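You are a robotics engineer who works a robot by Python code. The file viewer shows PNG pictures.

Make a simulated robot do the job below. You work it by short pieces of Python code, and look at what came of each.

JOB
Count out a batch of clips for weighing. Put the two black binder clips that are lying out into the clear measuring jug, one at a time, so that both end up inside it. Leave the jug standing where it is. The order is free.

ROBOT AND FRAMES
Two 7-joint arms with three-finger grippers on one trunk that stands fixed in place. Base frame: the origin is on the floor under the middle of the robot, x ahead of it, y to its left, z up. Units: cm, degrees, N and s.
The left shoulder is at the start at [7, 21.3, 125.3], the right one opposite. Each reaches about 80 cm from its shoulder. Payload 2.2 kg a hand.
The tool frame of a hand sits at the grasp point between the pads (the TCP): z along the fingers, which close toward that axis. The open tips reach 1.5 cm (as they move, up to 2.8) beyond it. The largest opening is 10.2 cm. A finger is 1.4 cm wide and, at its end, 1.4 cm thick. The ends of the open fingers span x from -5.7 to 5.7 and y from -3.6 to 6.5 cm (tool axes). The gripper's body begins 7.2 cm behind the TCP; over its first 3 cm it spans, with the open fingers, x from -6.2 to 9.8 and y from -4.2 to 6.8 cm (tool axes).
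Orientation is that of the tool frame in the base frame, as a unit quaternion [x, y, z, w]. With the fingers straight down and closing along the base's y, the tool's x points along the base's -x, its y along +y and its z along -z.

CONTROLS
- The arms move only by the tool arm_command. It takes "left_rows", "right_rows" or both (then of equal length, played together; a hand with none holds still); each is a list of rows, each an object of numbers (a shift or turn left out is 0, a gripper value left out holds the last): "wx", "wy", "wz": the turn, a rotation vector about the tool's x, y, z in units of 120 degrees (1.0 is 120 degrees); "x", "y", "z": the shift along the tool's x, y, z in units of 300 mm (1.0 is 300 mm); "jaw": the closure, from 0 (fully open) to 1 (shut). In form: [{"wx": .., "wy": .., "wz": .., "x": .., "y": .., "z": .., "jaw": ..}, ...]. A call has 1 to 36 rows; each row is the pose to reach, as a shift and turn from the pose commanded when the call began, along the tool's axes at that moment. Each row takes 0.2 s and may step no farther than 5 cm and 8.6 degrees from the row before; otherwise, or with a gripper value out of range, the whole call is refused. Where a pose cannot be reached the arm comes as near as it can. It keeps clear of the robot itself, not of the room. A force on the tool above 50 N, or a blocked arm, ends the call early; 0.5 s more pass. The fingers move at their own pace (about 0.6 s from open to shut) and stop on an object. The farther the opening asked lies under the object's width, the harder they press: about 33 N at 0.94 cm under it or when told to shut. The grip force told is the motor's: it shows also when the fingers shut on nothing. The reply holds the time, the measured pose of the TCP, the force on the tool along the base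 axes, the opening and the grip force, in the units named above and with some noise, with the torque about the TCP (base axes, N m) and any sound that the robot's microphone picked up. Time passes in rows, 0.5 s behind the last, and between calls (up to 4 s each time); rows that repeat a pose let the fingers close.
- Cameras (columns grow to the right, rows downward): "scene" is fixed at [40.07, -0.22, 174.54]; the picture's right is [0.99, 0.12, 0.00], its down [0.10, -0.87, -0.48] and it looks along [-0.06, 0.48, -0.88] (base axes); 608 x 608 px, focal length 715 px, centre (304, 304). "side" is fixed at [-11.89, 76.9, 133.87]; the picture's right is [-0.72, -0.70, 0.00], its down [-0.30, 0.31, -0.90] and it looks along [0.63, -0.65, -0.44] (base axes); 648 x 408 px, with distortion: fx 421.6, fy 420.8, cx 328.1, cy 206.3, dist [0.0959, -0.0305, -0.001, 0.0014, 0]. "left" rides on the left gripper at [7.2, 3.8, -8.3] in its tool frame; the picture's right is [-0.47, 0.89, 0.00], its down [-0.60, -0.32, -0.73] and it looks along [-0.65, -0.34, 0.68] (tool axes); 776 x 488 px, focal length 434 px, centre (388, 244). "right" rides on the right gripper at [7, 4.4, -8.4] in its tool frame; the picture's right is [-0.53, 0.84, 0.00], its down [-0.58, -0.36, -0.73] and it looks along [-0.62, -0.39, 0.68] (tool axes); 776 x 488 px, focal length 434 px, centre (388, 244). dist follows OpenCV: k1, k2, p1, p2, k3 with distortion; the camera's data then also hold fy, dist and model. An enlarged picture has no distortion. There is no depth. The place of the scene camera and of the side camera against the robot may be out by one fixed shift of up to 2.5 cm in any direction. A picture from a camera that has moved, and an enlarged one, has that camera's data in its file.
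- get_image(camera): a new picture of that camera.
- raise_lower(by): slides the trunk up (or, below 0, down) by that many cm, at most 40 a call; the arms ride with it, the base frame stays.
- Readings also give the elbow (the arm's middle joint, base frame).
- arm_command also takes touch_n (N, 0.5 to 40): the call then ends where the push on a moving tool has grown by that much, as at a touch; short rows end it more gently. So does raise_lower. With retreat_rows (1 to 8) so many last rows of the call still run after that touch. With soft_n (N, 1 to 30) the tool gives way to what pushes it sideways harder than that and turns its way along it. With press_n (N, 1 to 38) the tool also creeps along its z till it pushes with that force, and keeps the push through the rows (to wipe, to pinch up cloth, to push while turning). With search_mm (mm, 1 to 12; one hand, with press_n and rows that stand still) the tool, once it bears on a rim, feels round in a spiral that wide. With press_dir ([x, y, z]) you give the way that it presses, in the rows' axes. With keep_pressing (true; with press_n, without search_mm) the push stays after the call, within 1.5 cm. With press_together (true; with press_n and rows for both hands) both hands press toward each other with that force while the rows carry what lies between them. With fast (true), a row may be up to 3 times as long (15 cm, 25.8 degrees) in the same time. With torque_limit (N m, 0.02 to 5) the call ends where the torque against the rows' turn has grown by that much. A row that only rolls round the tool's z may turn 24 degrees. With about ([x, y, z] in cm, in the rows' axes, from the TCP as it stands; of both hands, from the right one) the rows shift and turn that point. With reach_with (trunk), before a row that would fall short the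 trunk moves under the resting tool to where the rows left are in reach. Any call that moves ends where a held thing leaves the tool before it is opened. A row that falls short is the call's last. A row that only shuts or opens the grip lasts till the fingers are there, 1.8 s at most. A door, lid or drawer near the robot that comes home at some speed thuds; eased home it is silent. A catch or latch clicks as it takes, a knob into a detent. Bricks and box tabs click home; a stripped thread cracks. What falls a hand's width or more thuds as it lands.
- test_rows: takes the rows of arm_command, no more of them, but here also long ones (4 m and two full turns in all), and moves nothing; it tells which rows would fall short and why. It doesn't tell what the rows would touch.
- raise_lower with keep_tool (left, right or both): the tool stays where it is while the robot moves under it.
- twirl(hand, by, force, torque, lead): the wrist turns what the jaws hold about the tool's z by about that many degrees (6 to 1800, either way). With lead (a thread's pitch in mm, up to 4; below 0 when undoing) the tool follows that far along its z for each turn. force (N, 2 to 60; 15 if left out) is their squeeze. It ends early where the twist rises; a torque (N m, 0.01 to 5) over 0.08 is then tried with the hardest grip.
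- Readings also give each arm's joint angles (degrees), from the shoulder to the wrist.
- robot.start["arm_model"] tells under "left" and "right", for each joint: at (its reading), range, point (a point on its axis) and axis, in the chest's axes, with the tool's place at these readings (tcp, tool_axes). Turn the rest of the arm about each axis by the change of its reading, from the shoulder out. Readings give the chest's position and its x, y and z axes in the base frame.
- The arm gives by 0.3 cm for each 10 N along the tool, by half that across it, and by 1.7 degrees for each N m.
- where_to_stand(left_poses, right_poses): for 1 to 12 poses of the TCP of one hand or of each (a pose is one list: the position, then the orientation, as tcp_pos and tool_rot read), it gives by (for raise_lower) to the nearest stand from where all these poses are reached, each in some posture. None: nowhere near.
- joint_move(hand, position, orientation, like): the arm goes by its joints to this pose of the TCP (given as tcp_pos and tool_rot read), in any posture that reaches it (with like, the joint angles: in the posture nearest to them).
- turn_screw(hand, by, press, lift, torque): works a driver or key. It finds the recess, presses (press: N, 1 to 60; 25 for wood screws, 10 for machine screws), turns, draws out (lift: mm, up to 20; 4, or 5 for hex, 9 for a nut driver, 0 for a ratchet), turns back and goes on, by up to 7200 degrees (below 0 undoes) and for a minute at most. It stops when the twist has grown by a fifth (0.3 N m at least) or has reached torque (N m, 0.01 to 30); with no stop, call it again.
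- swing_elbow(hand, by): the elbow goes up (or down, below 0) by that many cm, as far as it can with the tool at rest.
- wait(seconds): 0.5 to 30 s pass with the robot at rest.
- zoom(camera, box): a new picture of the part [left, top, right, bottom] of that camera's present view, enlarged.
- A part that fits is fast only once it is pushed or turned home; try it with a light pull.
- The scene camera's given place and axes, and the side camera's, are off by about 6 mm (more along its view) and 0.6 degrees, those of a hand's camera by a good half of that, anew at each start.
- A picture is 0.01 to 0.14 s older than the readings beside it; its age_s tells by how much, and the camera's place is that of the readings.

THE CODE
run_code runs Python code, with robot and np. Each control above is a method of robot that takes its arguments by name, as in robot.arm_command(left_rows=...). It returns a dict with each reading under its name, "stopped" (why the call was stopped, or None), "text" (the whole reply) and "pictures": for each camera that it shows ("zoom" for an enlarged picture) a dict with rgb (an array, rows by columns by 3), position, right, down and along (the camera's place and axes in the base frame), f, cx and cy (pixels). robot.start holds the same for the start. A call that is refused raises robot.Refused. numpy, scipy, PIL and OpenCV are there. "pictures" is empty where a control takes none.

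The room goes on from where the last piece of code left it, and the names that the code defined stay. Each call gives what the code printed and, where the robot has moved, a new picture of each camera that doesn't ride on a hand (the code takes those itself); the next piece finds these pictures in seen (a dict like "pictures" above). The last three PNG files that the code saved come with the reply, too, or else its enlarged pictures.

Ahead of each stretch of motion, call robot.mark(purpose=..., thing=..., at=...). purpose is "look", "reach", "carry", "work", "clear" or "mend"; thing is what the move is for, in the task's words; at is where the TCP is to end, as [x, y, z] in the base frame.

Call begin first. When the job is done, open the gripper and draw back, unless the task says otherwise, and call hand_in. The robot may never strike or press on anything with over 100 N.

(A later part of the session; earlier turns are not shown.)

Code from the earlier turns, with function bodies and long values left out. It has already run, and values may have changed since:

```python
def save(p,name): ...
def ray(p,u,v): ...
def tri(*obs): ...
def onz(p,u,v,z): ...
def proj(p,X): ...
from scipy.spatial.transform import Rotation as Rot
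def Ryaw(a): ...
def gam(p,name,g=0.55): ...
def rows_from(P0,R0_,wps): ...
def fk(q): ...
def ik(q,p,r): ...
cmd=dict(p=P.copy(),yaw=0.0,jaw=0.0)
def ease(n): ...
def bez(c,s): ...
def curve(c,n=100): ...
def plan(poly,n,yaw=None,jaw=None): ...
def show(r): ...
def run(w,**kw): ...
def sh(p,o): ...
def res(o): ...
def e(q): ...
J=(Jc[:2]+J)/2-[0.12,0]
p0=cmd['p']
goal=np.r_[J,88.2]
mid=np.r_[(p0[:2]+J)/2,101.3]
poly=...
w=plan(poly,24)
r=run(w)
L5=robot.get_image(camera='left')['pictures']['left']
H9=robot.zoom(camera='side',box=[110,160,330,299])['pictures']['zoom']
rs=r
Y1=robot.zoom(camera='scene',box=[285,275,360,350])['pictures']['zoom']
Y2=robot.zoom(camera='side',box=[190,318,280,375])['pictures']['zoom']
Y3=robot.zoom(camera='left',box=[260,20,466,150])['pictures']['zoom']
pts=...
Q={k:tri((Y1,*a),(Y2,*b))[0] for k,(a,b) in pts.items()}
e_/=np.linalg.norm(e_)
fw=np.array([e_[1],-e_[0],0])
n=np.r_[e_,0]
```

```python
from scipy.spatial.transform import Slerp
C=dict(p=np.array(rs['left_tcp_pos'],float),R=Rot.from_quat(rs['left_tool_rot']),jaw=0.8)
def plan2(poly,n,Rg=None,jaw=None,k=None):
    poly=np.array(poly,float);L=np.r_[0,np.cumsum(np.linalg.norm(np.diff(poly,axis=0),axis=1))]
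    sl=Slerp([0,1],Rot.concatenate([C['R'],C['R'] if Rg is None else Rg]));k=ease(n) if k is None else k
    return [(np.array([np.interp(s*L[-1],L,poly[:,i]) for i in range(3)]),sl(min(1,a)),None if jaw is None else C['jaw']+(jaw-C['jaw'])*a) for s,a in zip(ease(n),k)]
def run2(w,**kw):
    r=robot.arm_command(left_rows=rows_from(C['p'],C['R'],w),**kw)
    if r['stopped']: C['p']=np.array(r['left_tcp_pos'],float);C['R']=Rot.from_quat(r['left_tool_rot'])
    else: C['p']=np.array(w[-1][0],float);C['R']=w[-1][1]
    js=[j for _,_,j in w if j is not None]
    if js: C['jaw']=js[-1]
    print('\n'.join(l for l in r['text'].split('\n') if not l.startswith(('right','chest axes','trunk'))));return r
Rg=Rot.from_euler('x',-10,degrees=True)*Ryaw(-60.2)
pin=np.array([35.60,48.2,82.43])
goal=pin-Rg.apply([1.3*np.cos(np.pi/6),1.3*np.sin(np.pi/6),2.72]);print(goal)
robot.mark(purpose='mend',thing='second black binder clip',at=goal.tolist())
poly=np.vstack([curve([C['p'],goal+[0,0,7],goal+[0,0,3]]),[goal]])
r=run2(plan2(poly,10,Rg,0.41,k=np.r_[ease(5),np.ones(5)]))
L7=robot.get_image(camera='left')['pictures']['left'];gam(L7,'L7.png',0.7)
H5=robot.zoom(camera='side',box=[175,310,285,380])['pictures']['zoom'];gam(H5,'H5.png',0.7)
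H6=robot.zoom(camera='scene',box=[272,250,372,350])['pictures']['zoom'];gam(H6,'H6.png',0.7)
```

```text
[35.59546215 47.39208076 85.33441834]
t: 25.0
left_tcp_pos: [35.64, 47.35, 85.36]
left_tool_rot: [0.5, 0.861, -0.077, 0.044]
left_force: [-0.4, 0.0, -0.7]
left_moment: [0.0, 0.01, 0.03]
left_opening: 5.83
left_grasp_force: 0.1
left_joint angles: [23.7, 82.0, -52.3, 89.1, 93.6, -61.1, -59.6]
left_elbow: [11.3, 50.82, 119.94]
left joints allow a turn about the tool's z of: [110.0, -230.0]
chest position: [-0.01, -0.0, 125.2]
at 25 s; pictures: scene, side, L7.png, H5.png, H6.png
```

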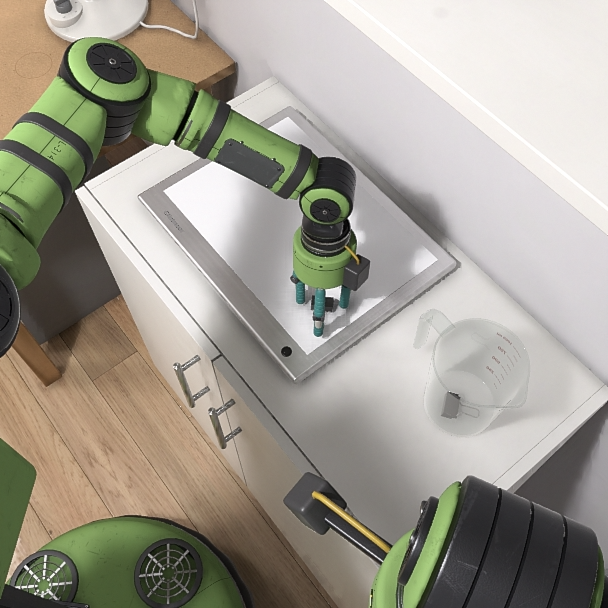

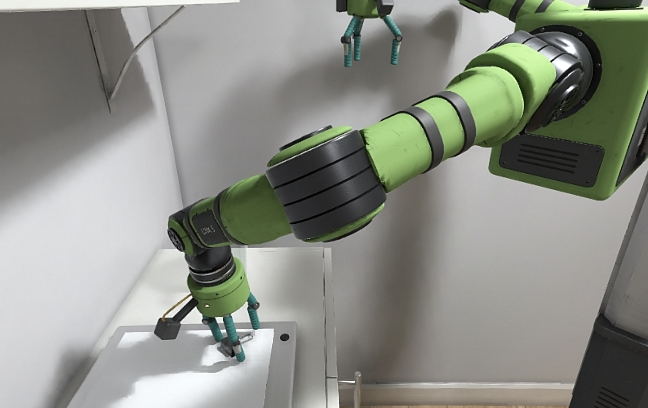

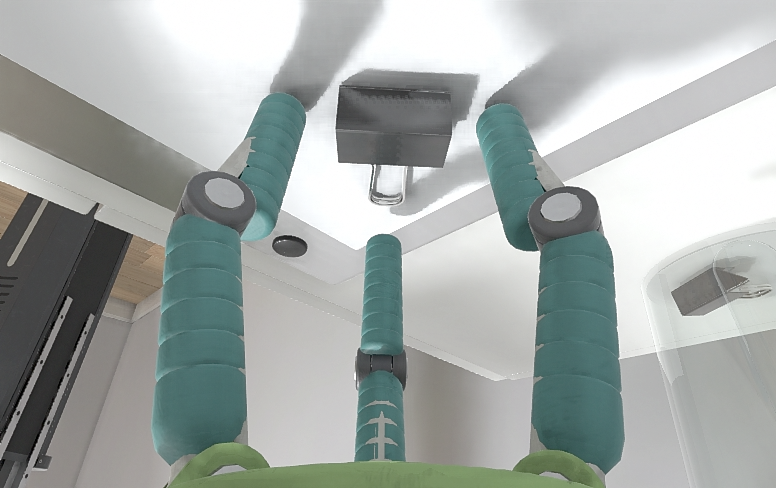

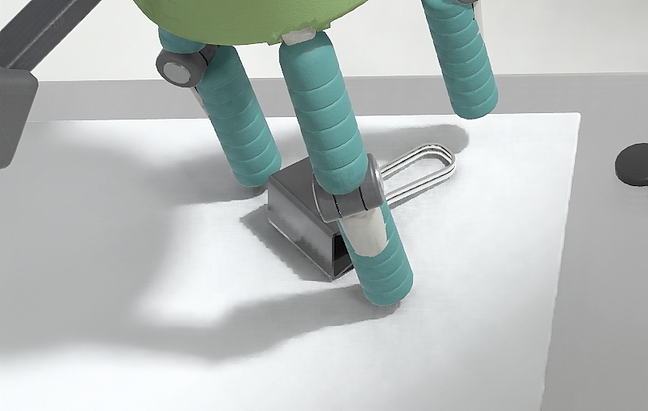

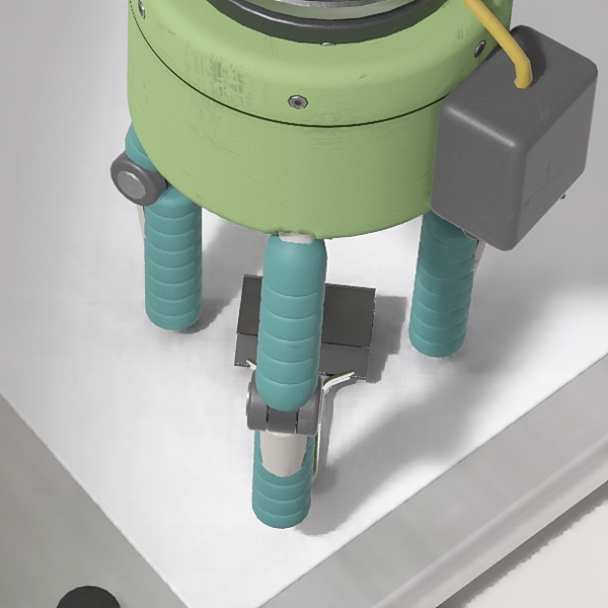

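```python
print(tri((H6,173,310),(H5,388,290)),tri((H6,437,337),(H5,258,173)),tri((H6,281,508),(H5,476,106)))
robot.mark(purpose='mend',thing='second black binder clip',at=C['p'].tolist())
r=run2([(C['p'],C['R'],j) for j in (0.52,0.61,0.70)])
H7=robot.zoom(camera='left',box=[260,70,530,240])['pictures']['zoom'];gam(H7,'H7.png',0.6)
H5=robot.zoom(camera='side',box=[175,310,285,380])['pictures']['zoom'];gam(H5,'H5.png',0.7)
H6=robot.zoom(camera='scene',box=[272,250,372,350])['pictures']['zoom'];gam(H6,'H6.png',0.7)
```

```text
(array([33.31, 50.37, 82.39]), [0.22, 0.22]) (array([39.72, 50.36, 82.38]), [0.26, 0.26]) (array([36.52, 44.89, 83.32]), [0.23, 0.23])
t: 26.9
left_tcp_pos: [35.72, 47.4, 85.51]
left_tool_rot: [0.5, 0.861, -0.077, 0.044]
left_force: [0.4, 0.1, -0.3]
left_mean force: [0.29, -0.28, 0.24]
left_moment: [0.0, 0.0, -0.02]
left_opening: 3.53
left_grasp_force: 19.8
left_joint angles: [23.7, 82.1, -52.3, 89.2, 93.6, -61.2, -59.5]
left_elbow: [11.3, 50.82, 119.94]
left joints allow a turn about the tool's z of: [110.0, -230.0]
chest position: [-0.01, -0.0, 125.2]
at 27 s; pictures: scene, side, H7.png, H5.png, H6.png
```

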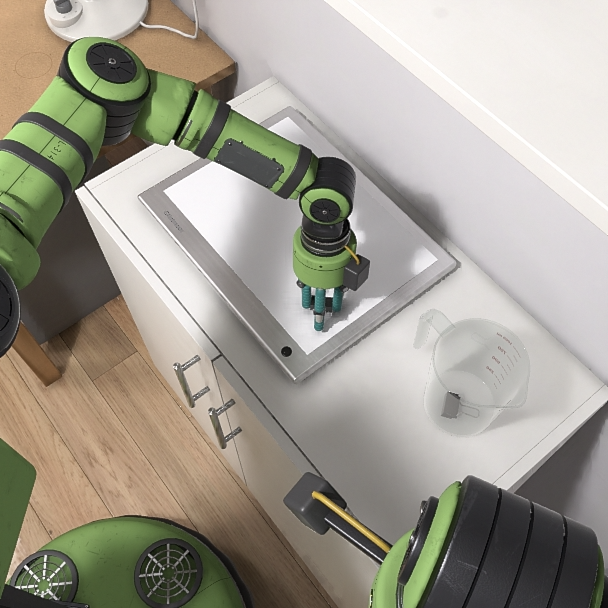

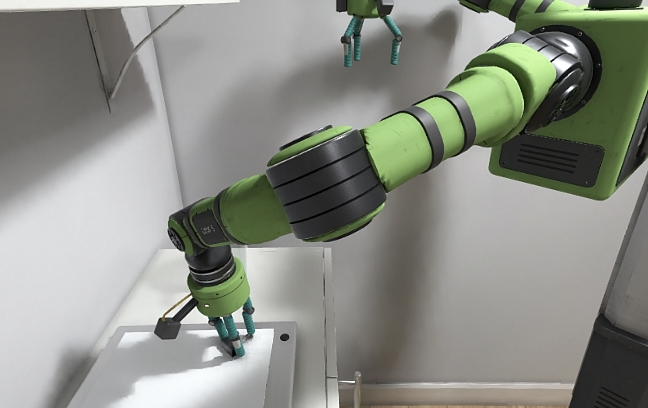

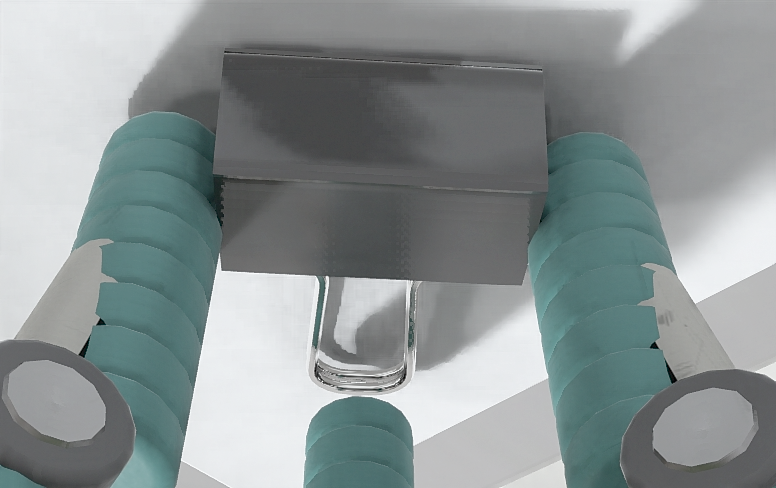

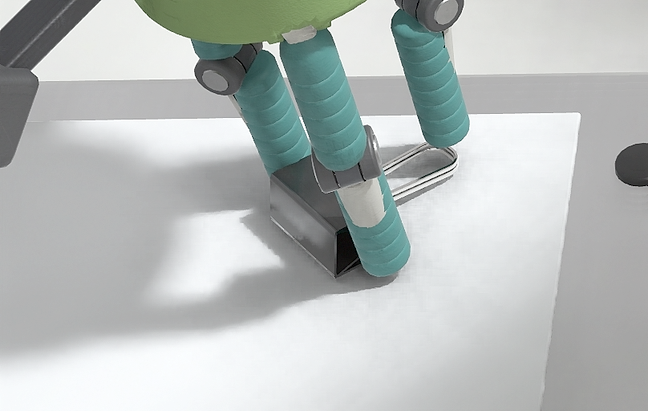

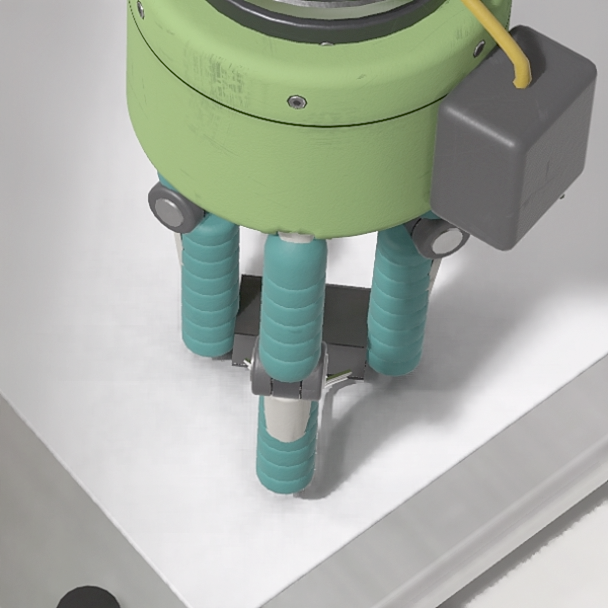

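```python
goal=np.r_[J,88.2]
robot.mark(purpose='carry',thing='second black binder clip',at=goal.tolist())
r=run2(plan2([C['p'],C['p']+[0,0,3]],4))
H7=robot.zoom(camera='left',box=[260,70,530,240])['pictures']['zoom'];gam(H7,'H7.png',0.6)
H5=robot.zoom(camera='side',box=[175,300,285,370])['pictures']['zoom'];gam(H5,'H5.png',0.7)
```

```text
t: 28.1
left_tcp_pos: [35.57, 47.31, 88.47]
left_tool_rot: [0.5, 0.861, -0.077, 0.044]
left_force: [-0.2, -0.4, -0.2]
left_moment: [0.02, 0.02, 0.0]
left_opening: 3.53
left_grasp_force: 19.8
left_joint angles: [24.6, 85.7, -50.9, 93.0, 95.4, -63.3, -58.3]
left_elbow: [10.51, 51.1, 121.95]
left joints allow a turn about the tool's z of: [110.0, -230.0]
chest position: [-0.02, -0.01, 125.2]
at 28 s; pictures: scene, side, H7.png, H5.png
```

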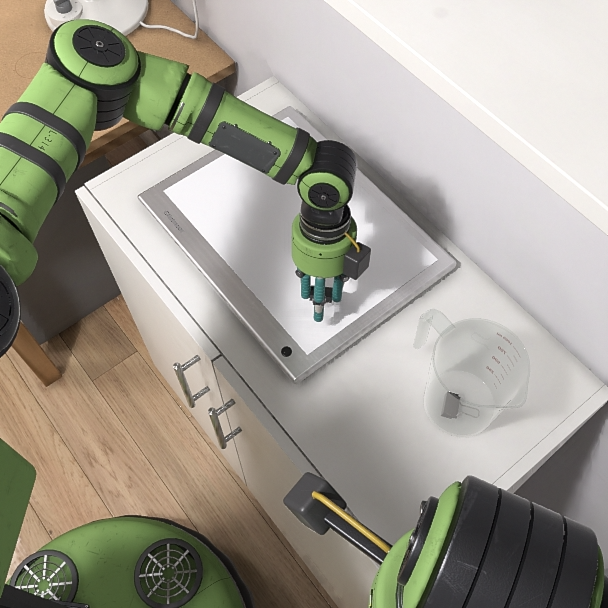

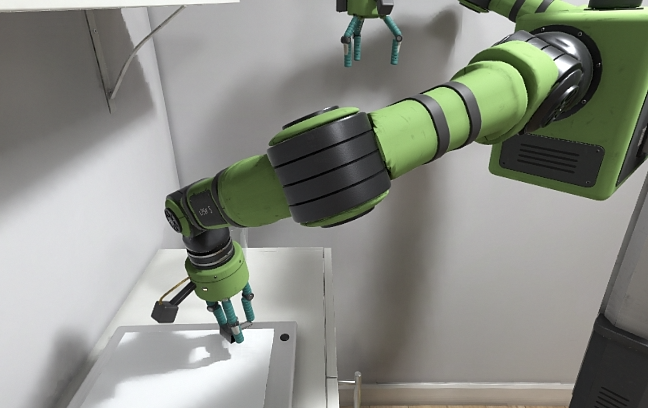

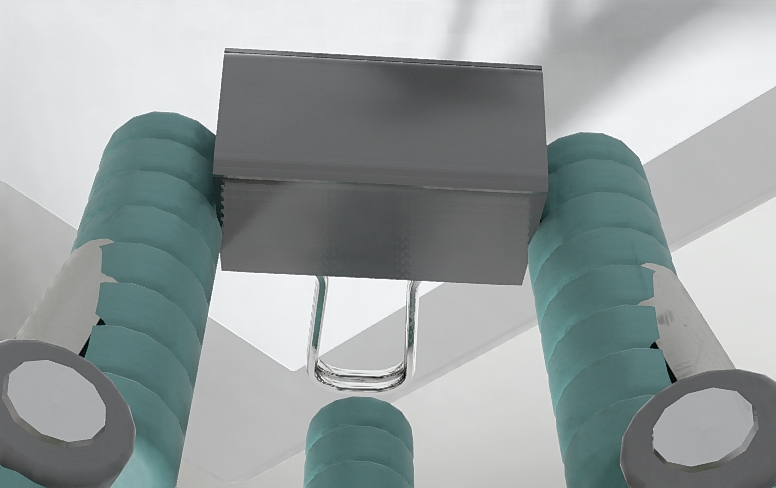

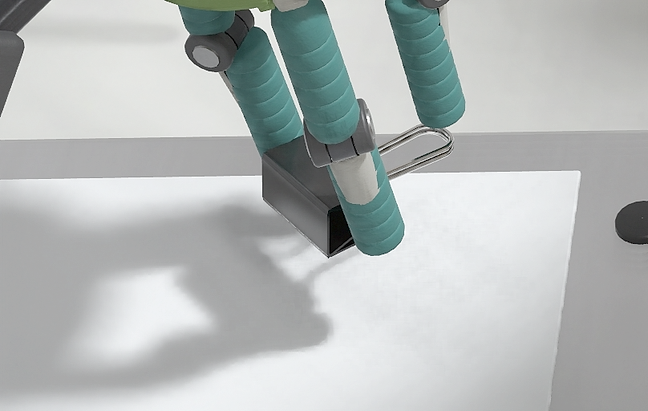

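```python
p0=C['p'];goal=np.r_[J,88.2]
mid=np.r_[(p0[:2]+J)/2,101.5]
poly=np.vstack([curve([p0,p0+[0,0,9],np.r_[p0[:2]*0.87+J*0.13,101.5],mid]),curve([mid,np.r_[p0[:2]*0.08+J*0.92,101.5],np.r_[J,101.3],np.r_[J,95]])[1:],[goal]])
w=plan2(poly,22,Ryaw(-60.2),k=np.r_[ease(11),np.ones(11)])
for p,_,_ in w:
    d=np.linalg.norm(p[:2]-J)
    assert not(1.3<d<16 and p[2]<99),(d,p)
robot.mark(purpose='carry',thing='second black binder clip',at=goal.tolist())
r=run2(w)
L5=robot.get_image(camera='left')['pictures']['left'];gam(L5,'L5.png',0.8)
H9=robot.zoom(camera='side',box=[110,160,330,299])['pictures']['zoom'];gam(H9,'H9.png',0.8)
```

```text
t: 33.0
left_tcp_pos: [56.4, 36.48, 88.35]
left_tool_rot: [0.502, 0.865, 0.0, 0.0]
left_force: [-0.4, -0.4, 0.2]
left_moment: [0.01, 0.0, 0.01]
left_opening: 3.53
left_grasp_force: 20.5
left_joint angles: [55.2, 38.4, -50.7, 55.8, 59.5, -87.3, -51.4]
left_elbow: [28.7, 38.2, 112.65]
left joints allow a turn about the tool's z of: [120.0, -270.0]
chest position: [-0.01, -0.0, 125.25]
at 33 s; pictures: scene, side, L5.png, H9.png
```

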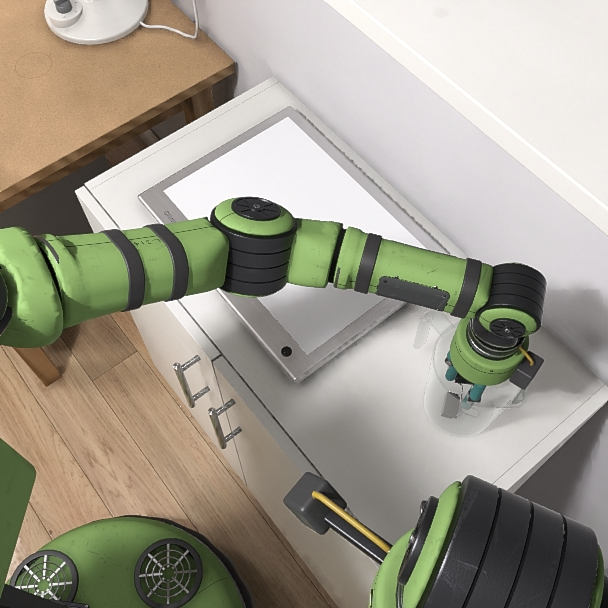

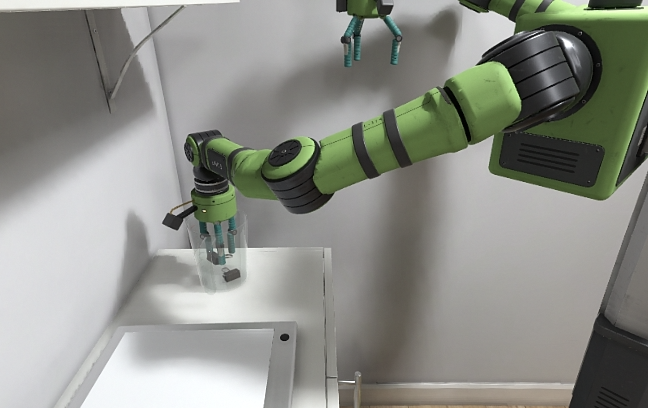

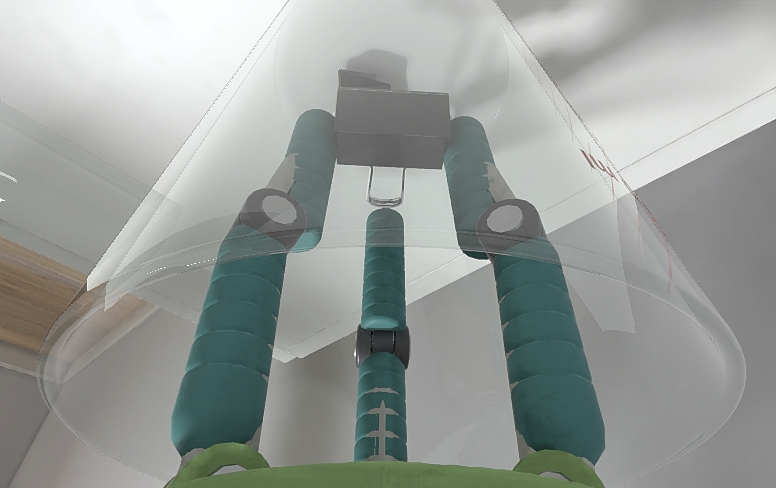

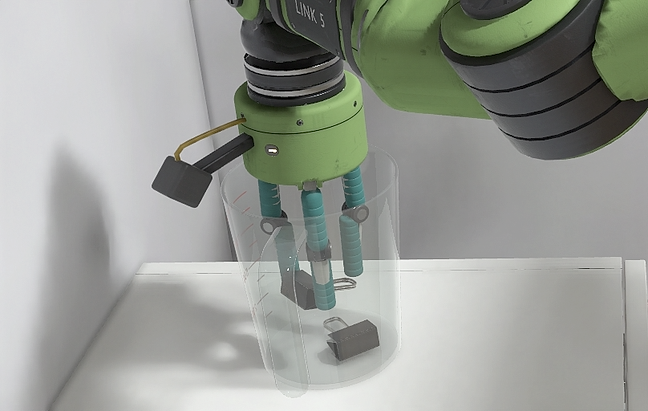

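```python
robot.mark(purpose='clear',thing='second black binder clip',at=C['p'].tolist())
r=run2([(C['p'],C['R'],0.53)])
H9=robot.zoom(camera='side',box=[110,160,330,299])['pictures']['zoom'];gam(H9,'H9.png',0.8)
```

```text
t: 33.5
left_tcp_pos: [56.4, 36.49, 88.34]
left_tool_rot: [0.502, 0.865, 0.0, 0.0]
left_force: [0.6, 0.5, 0.2]
left_mean force: [-0.15, 0.28, -0.03]
left_moment: [-0.03, 0.02, 0.01]
left_opening: 4.51
left_grasp_force: 0.1
left_joint angles: [55.2, 38.4, -50.7, 55.8, 59.5, -87.3, -51.4]
left_elbow: [28.7, 38.2, 112.65]
left joints allow a turn about the tool's z of: [120.0, -270.0]
chest position: [-0.01, -0.0, 125.25]
at 34 s; pictures: scene, side, H9.png
```

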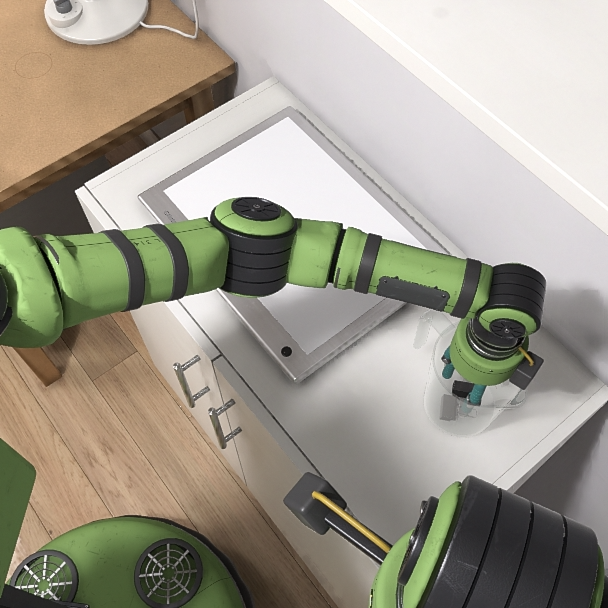

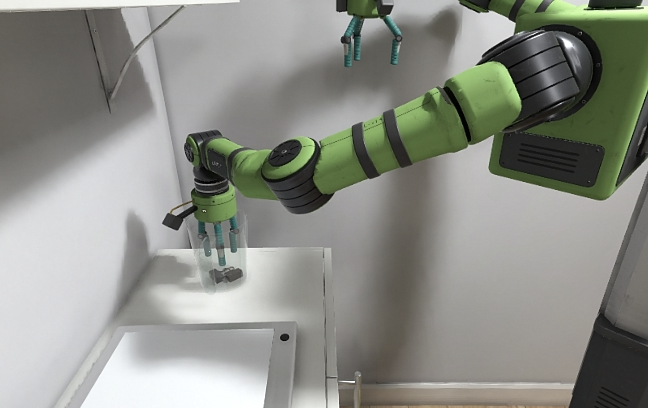

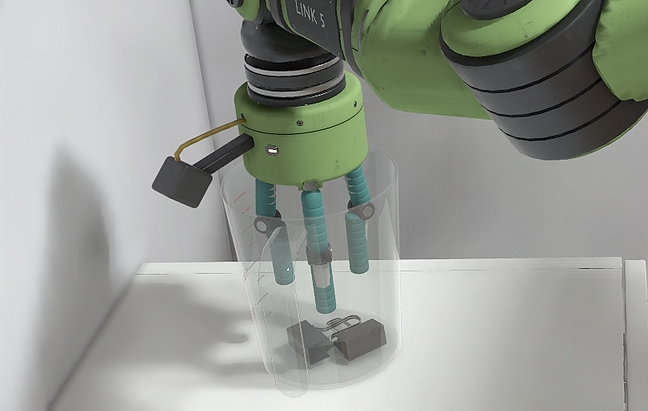

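```python
goal=np.array([38,35,103.0])
robot.mark(purpose='clear',thing='clear measuring jug',at=goal.tolist())
poly=np.vstack([[C['p']],curve([np.r_[J,96],np.r_[J,101.5],np.r_[J-[3,0.2],101.8],goal])])
w=plan2(poly,14)
i0=next(i for i,(p,_,_) in enumerate(w) if p[2]>100.3)+1
w=[(p,R_,0.53 if i<i0 else 0.53*(1-(i-i0+1)/(len(w)-i0))) for i,(p,R_,_) in enumerate(w)]
r=run2(w)
F1=robot.zoom(camera='scene',box=[395,295,545,445])['pictures']['zoom'];save(F1,'F1.png')
F2=robot.zoom(camera='side',box=[140,195,310,302])['pictures']['zoom'];save(F2,'F2.png')
```

```text
t: 36.8
left_tcp_pos: [38.09, 34.87, 103.02]
left_tool_rot: [0.502, 0.865, 0.0, 0.0]
left_force: [0.2, -0.3, -0.1]
left_moment: [0.0, -0.04, 0.01]
left_opening: 10.04
left_grasp_force: 0.0
left_joint angles: [46.4, 76.5, -42.9, 120.5, 84.0, -98.4, -20.6]
left_elbow: [14.95, 50.33, 120.14]
left joints allow a turn about the tool's z of: [150.0, -190.0]
chest position: [-0.02, -0.0, 125.19]
at 37 s; pictures: scene, side, F1.png, F2.png
```

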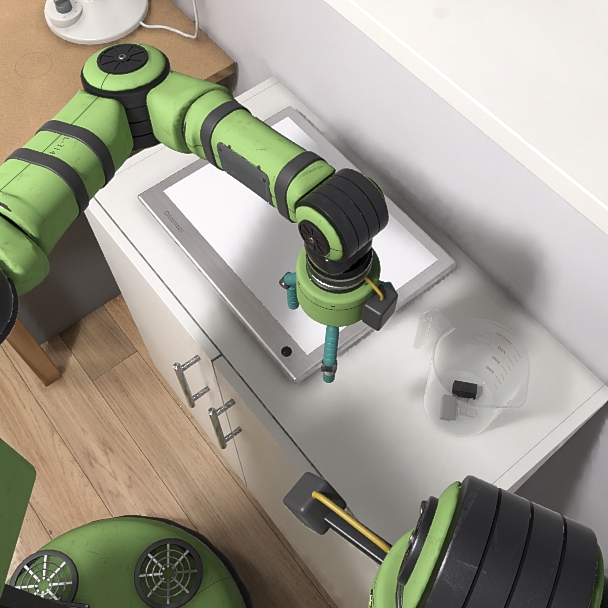

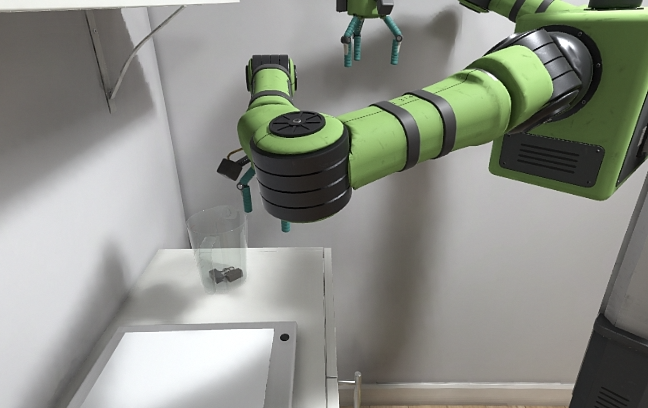

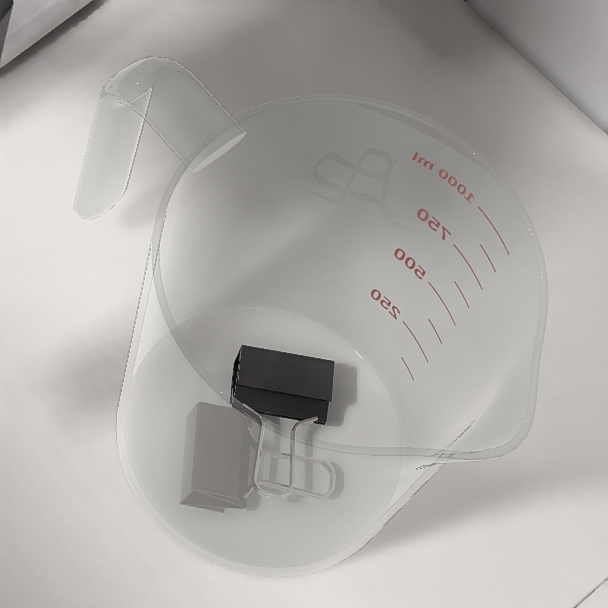

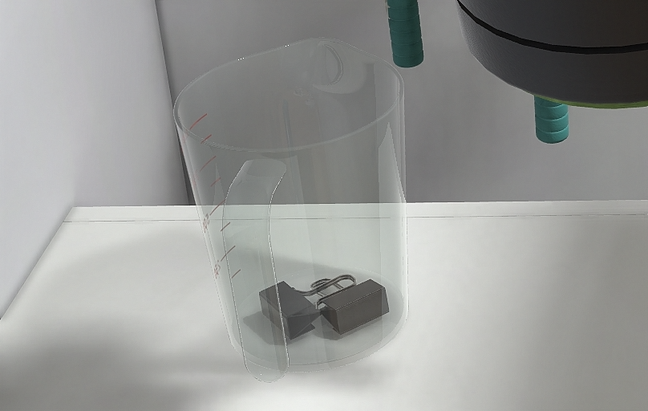

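Request:
hand_in()

```text
Handed in.
```

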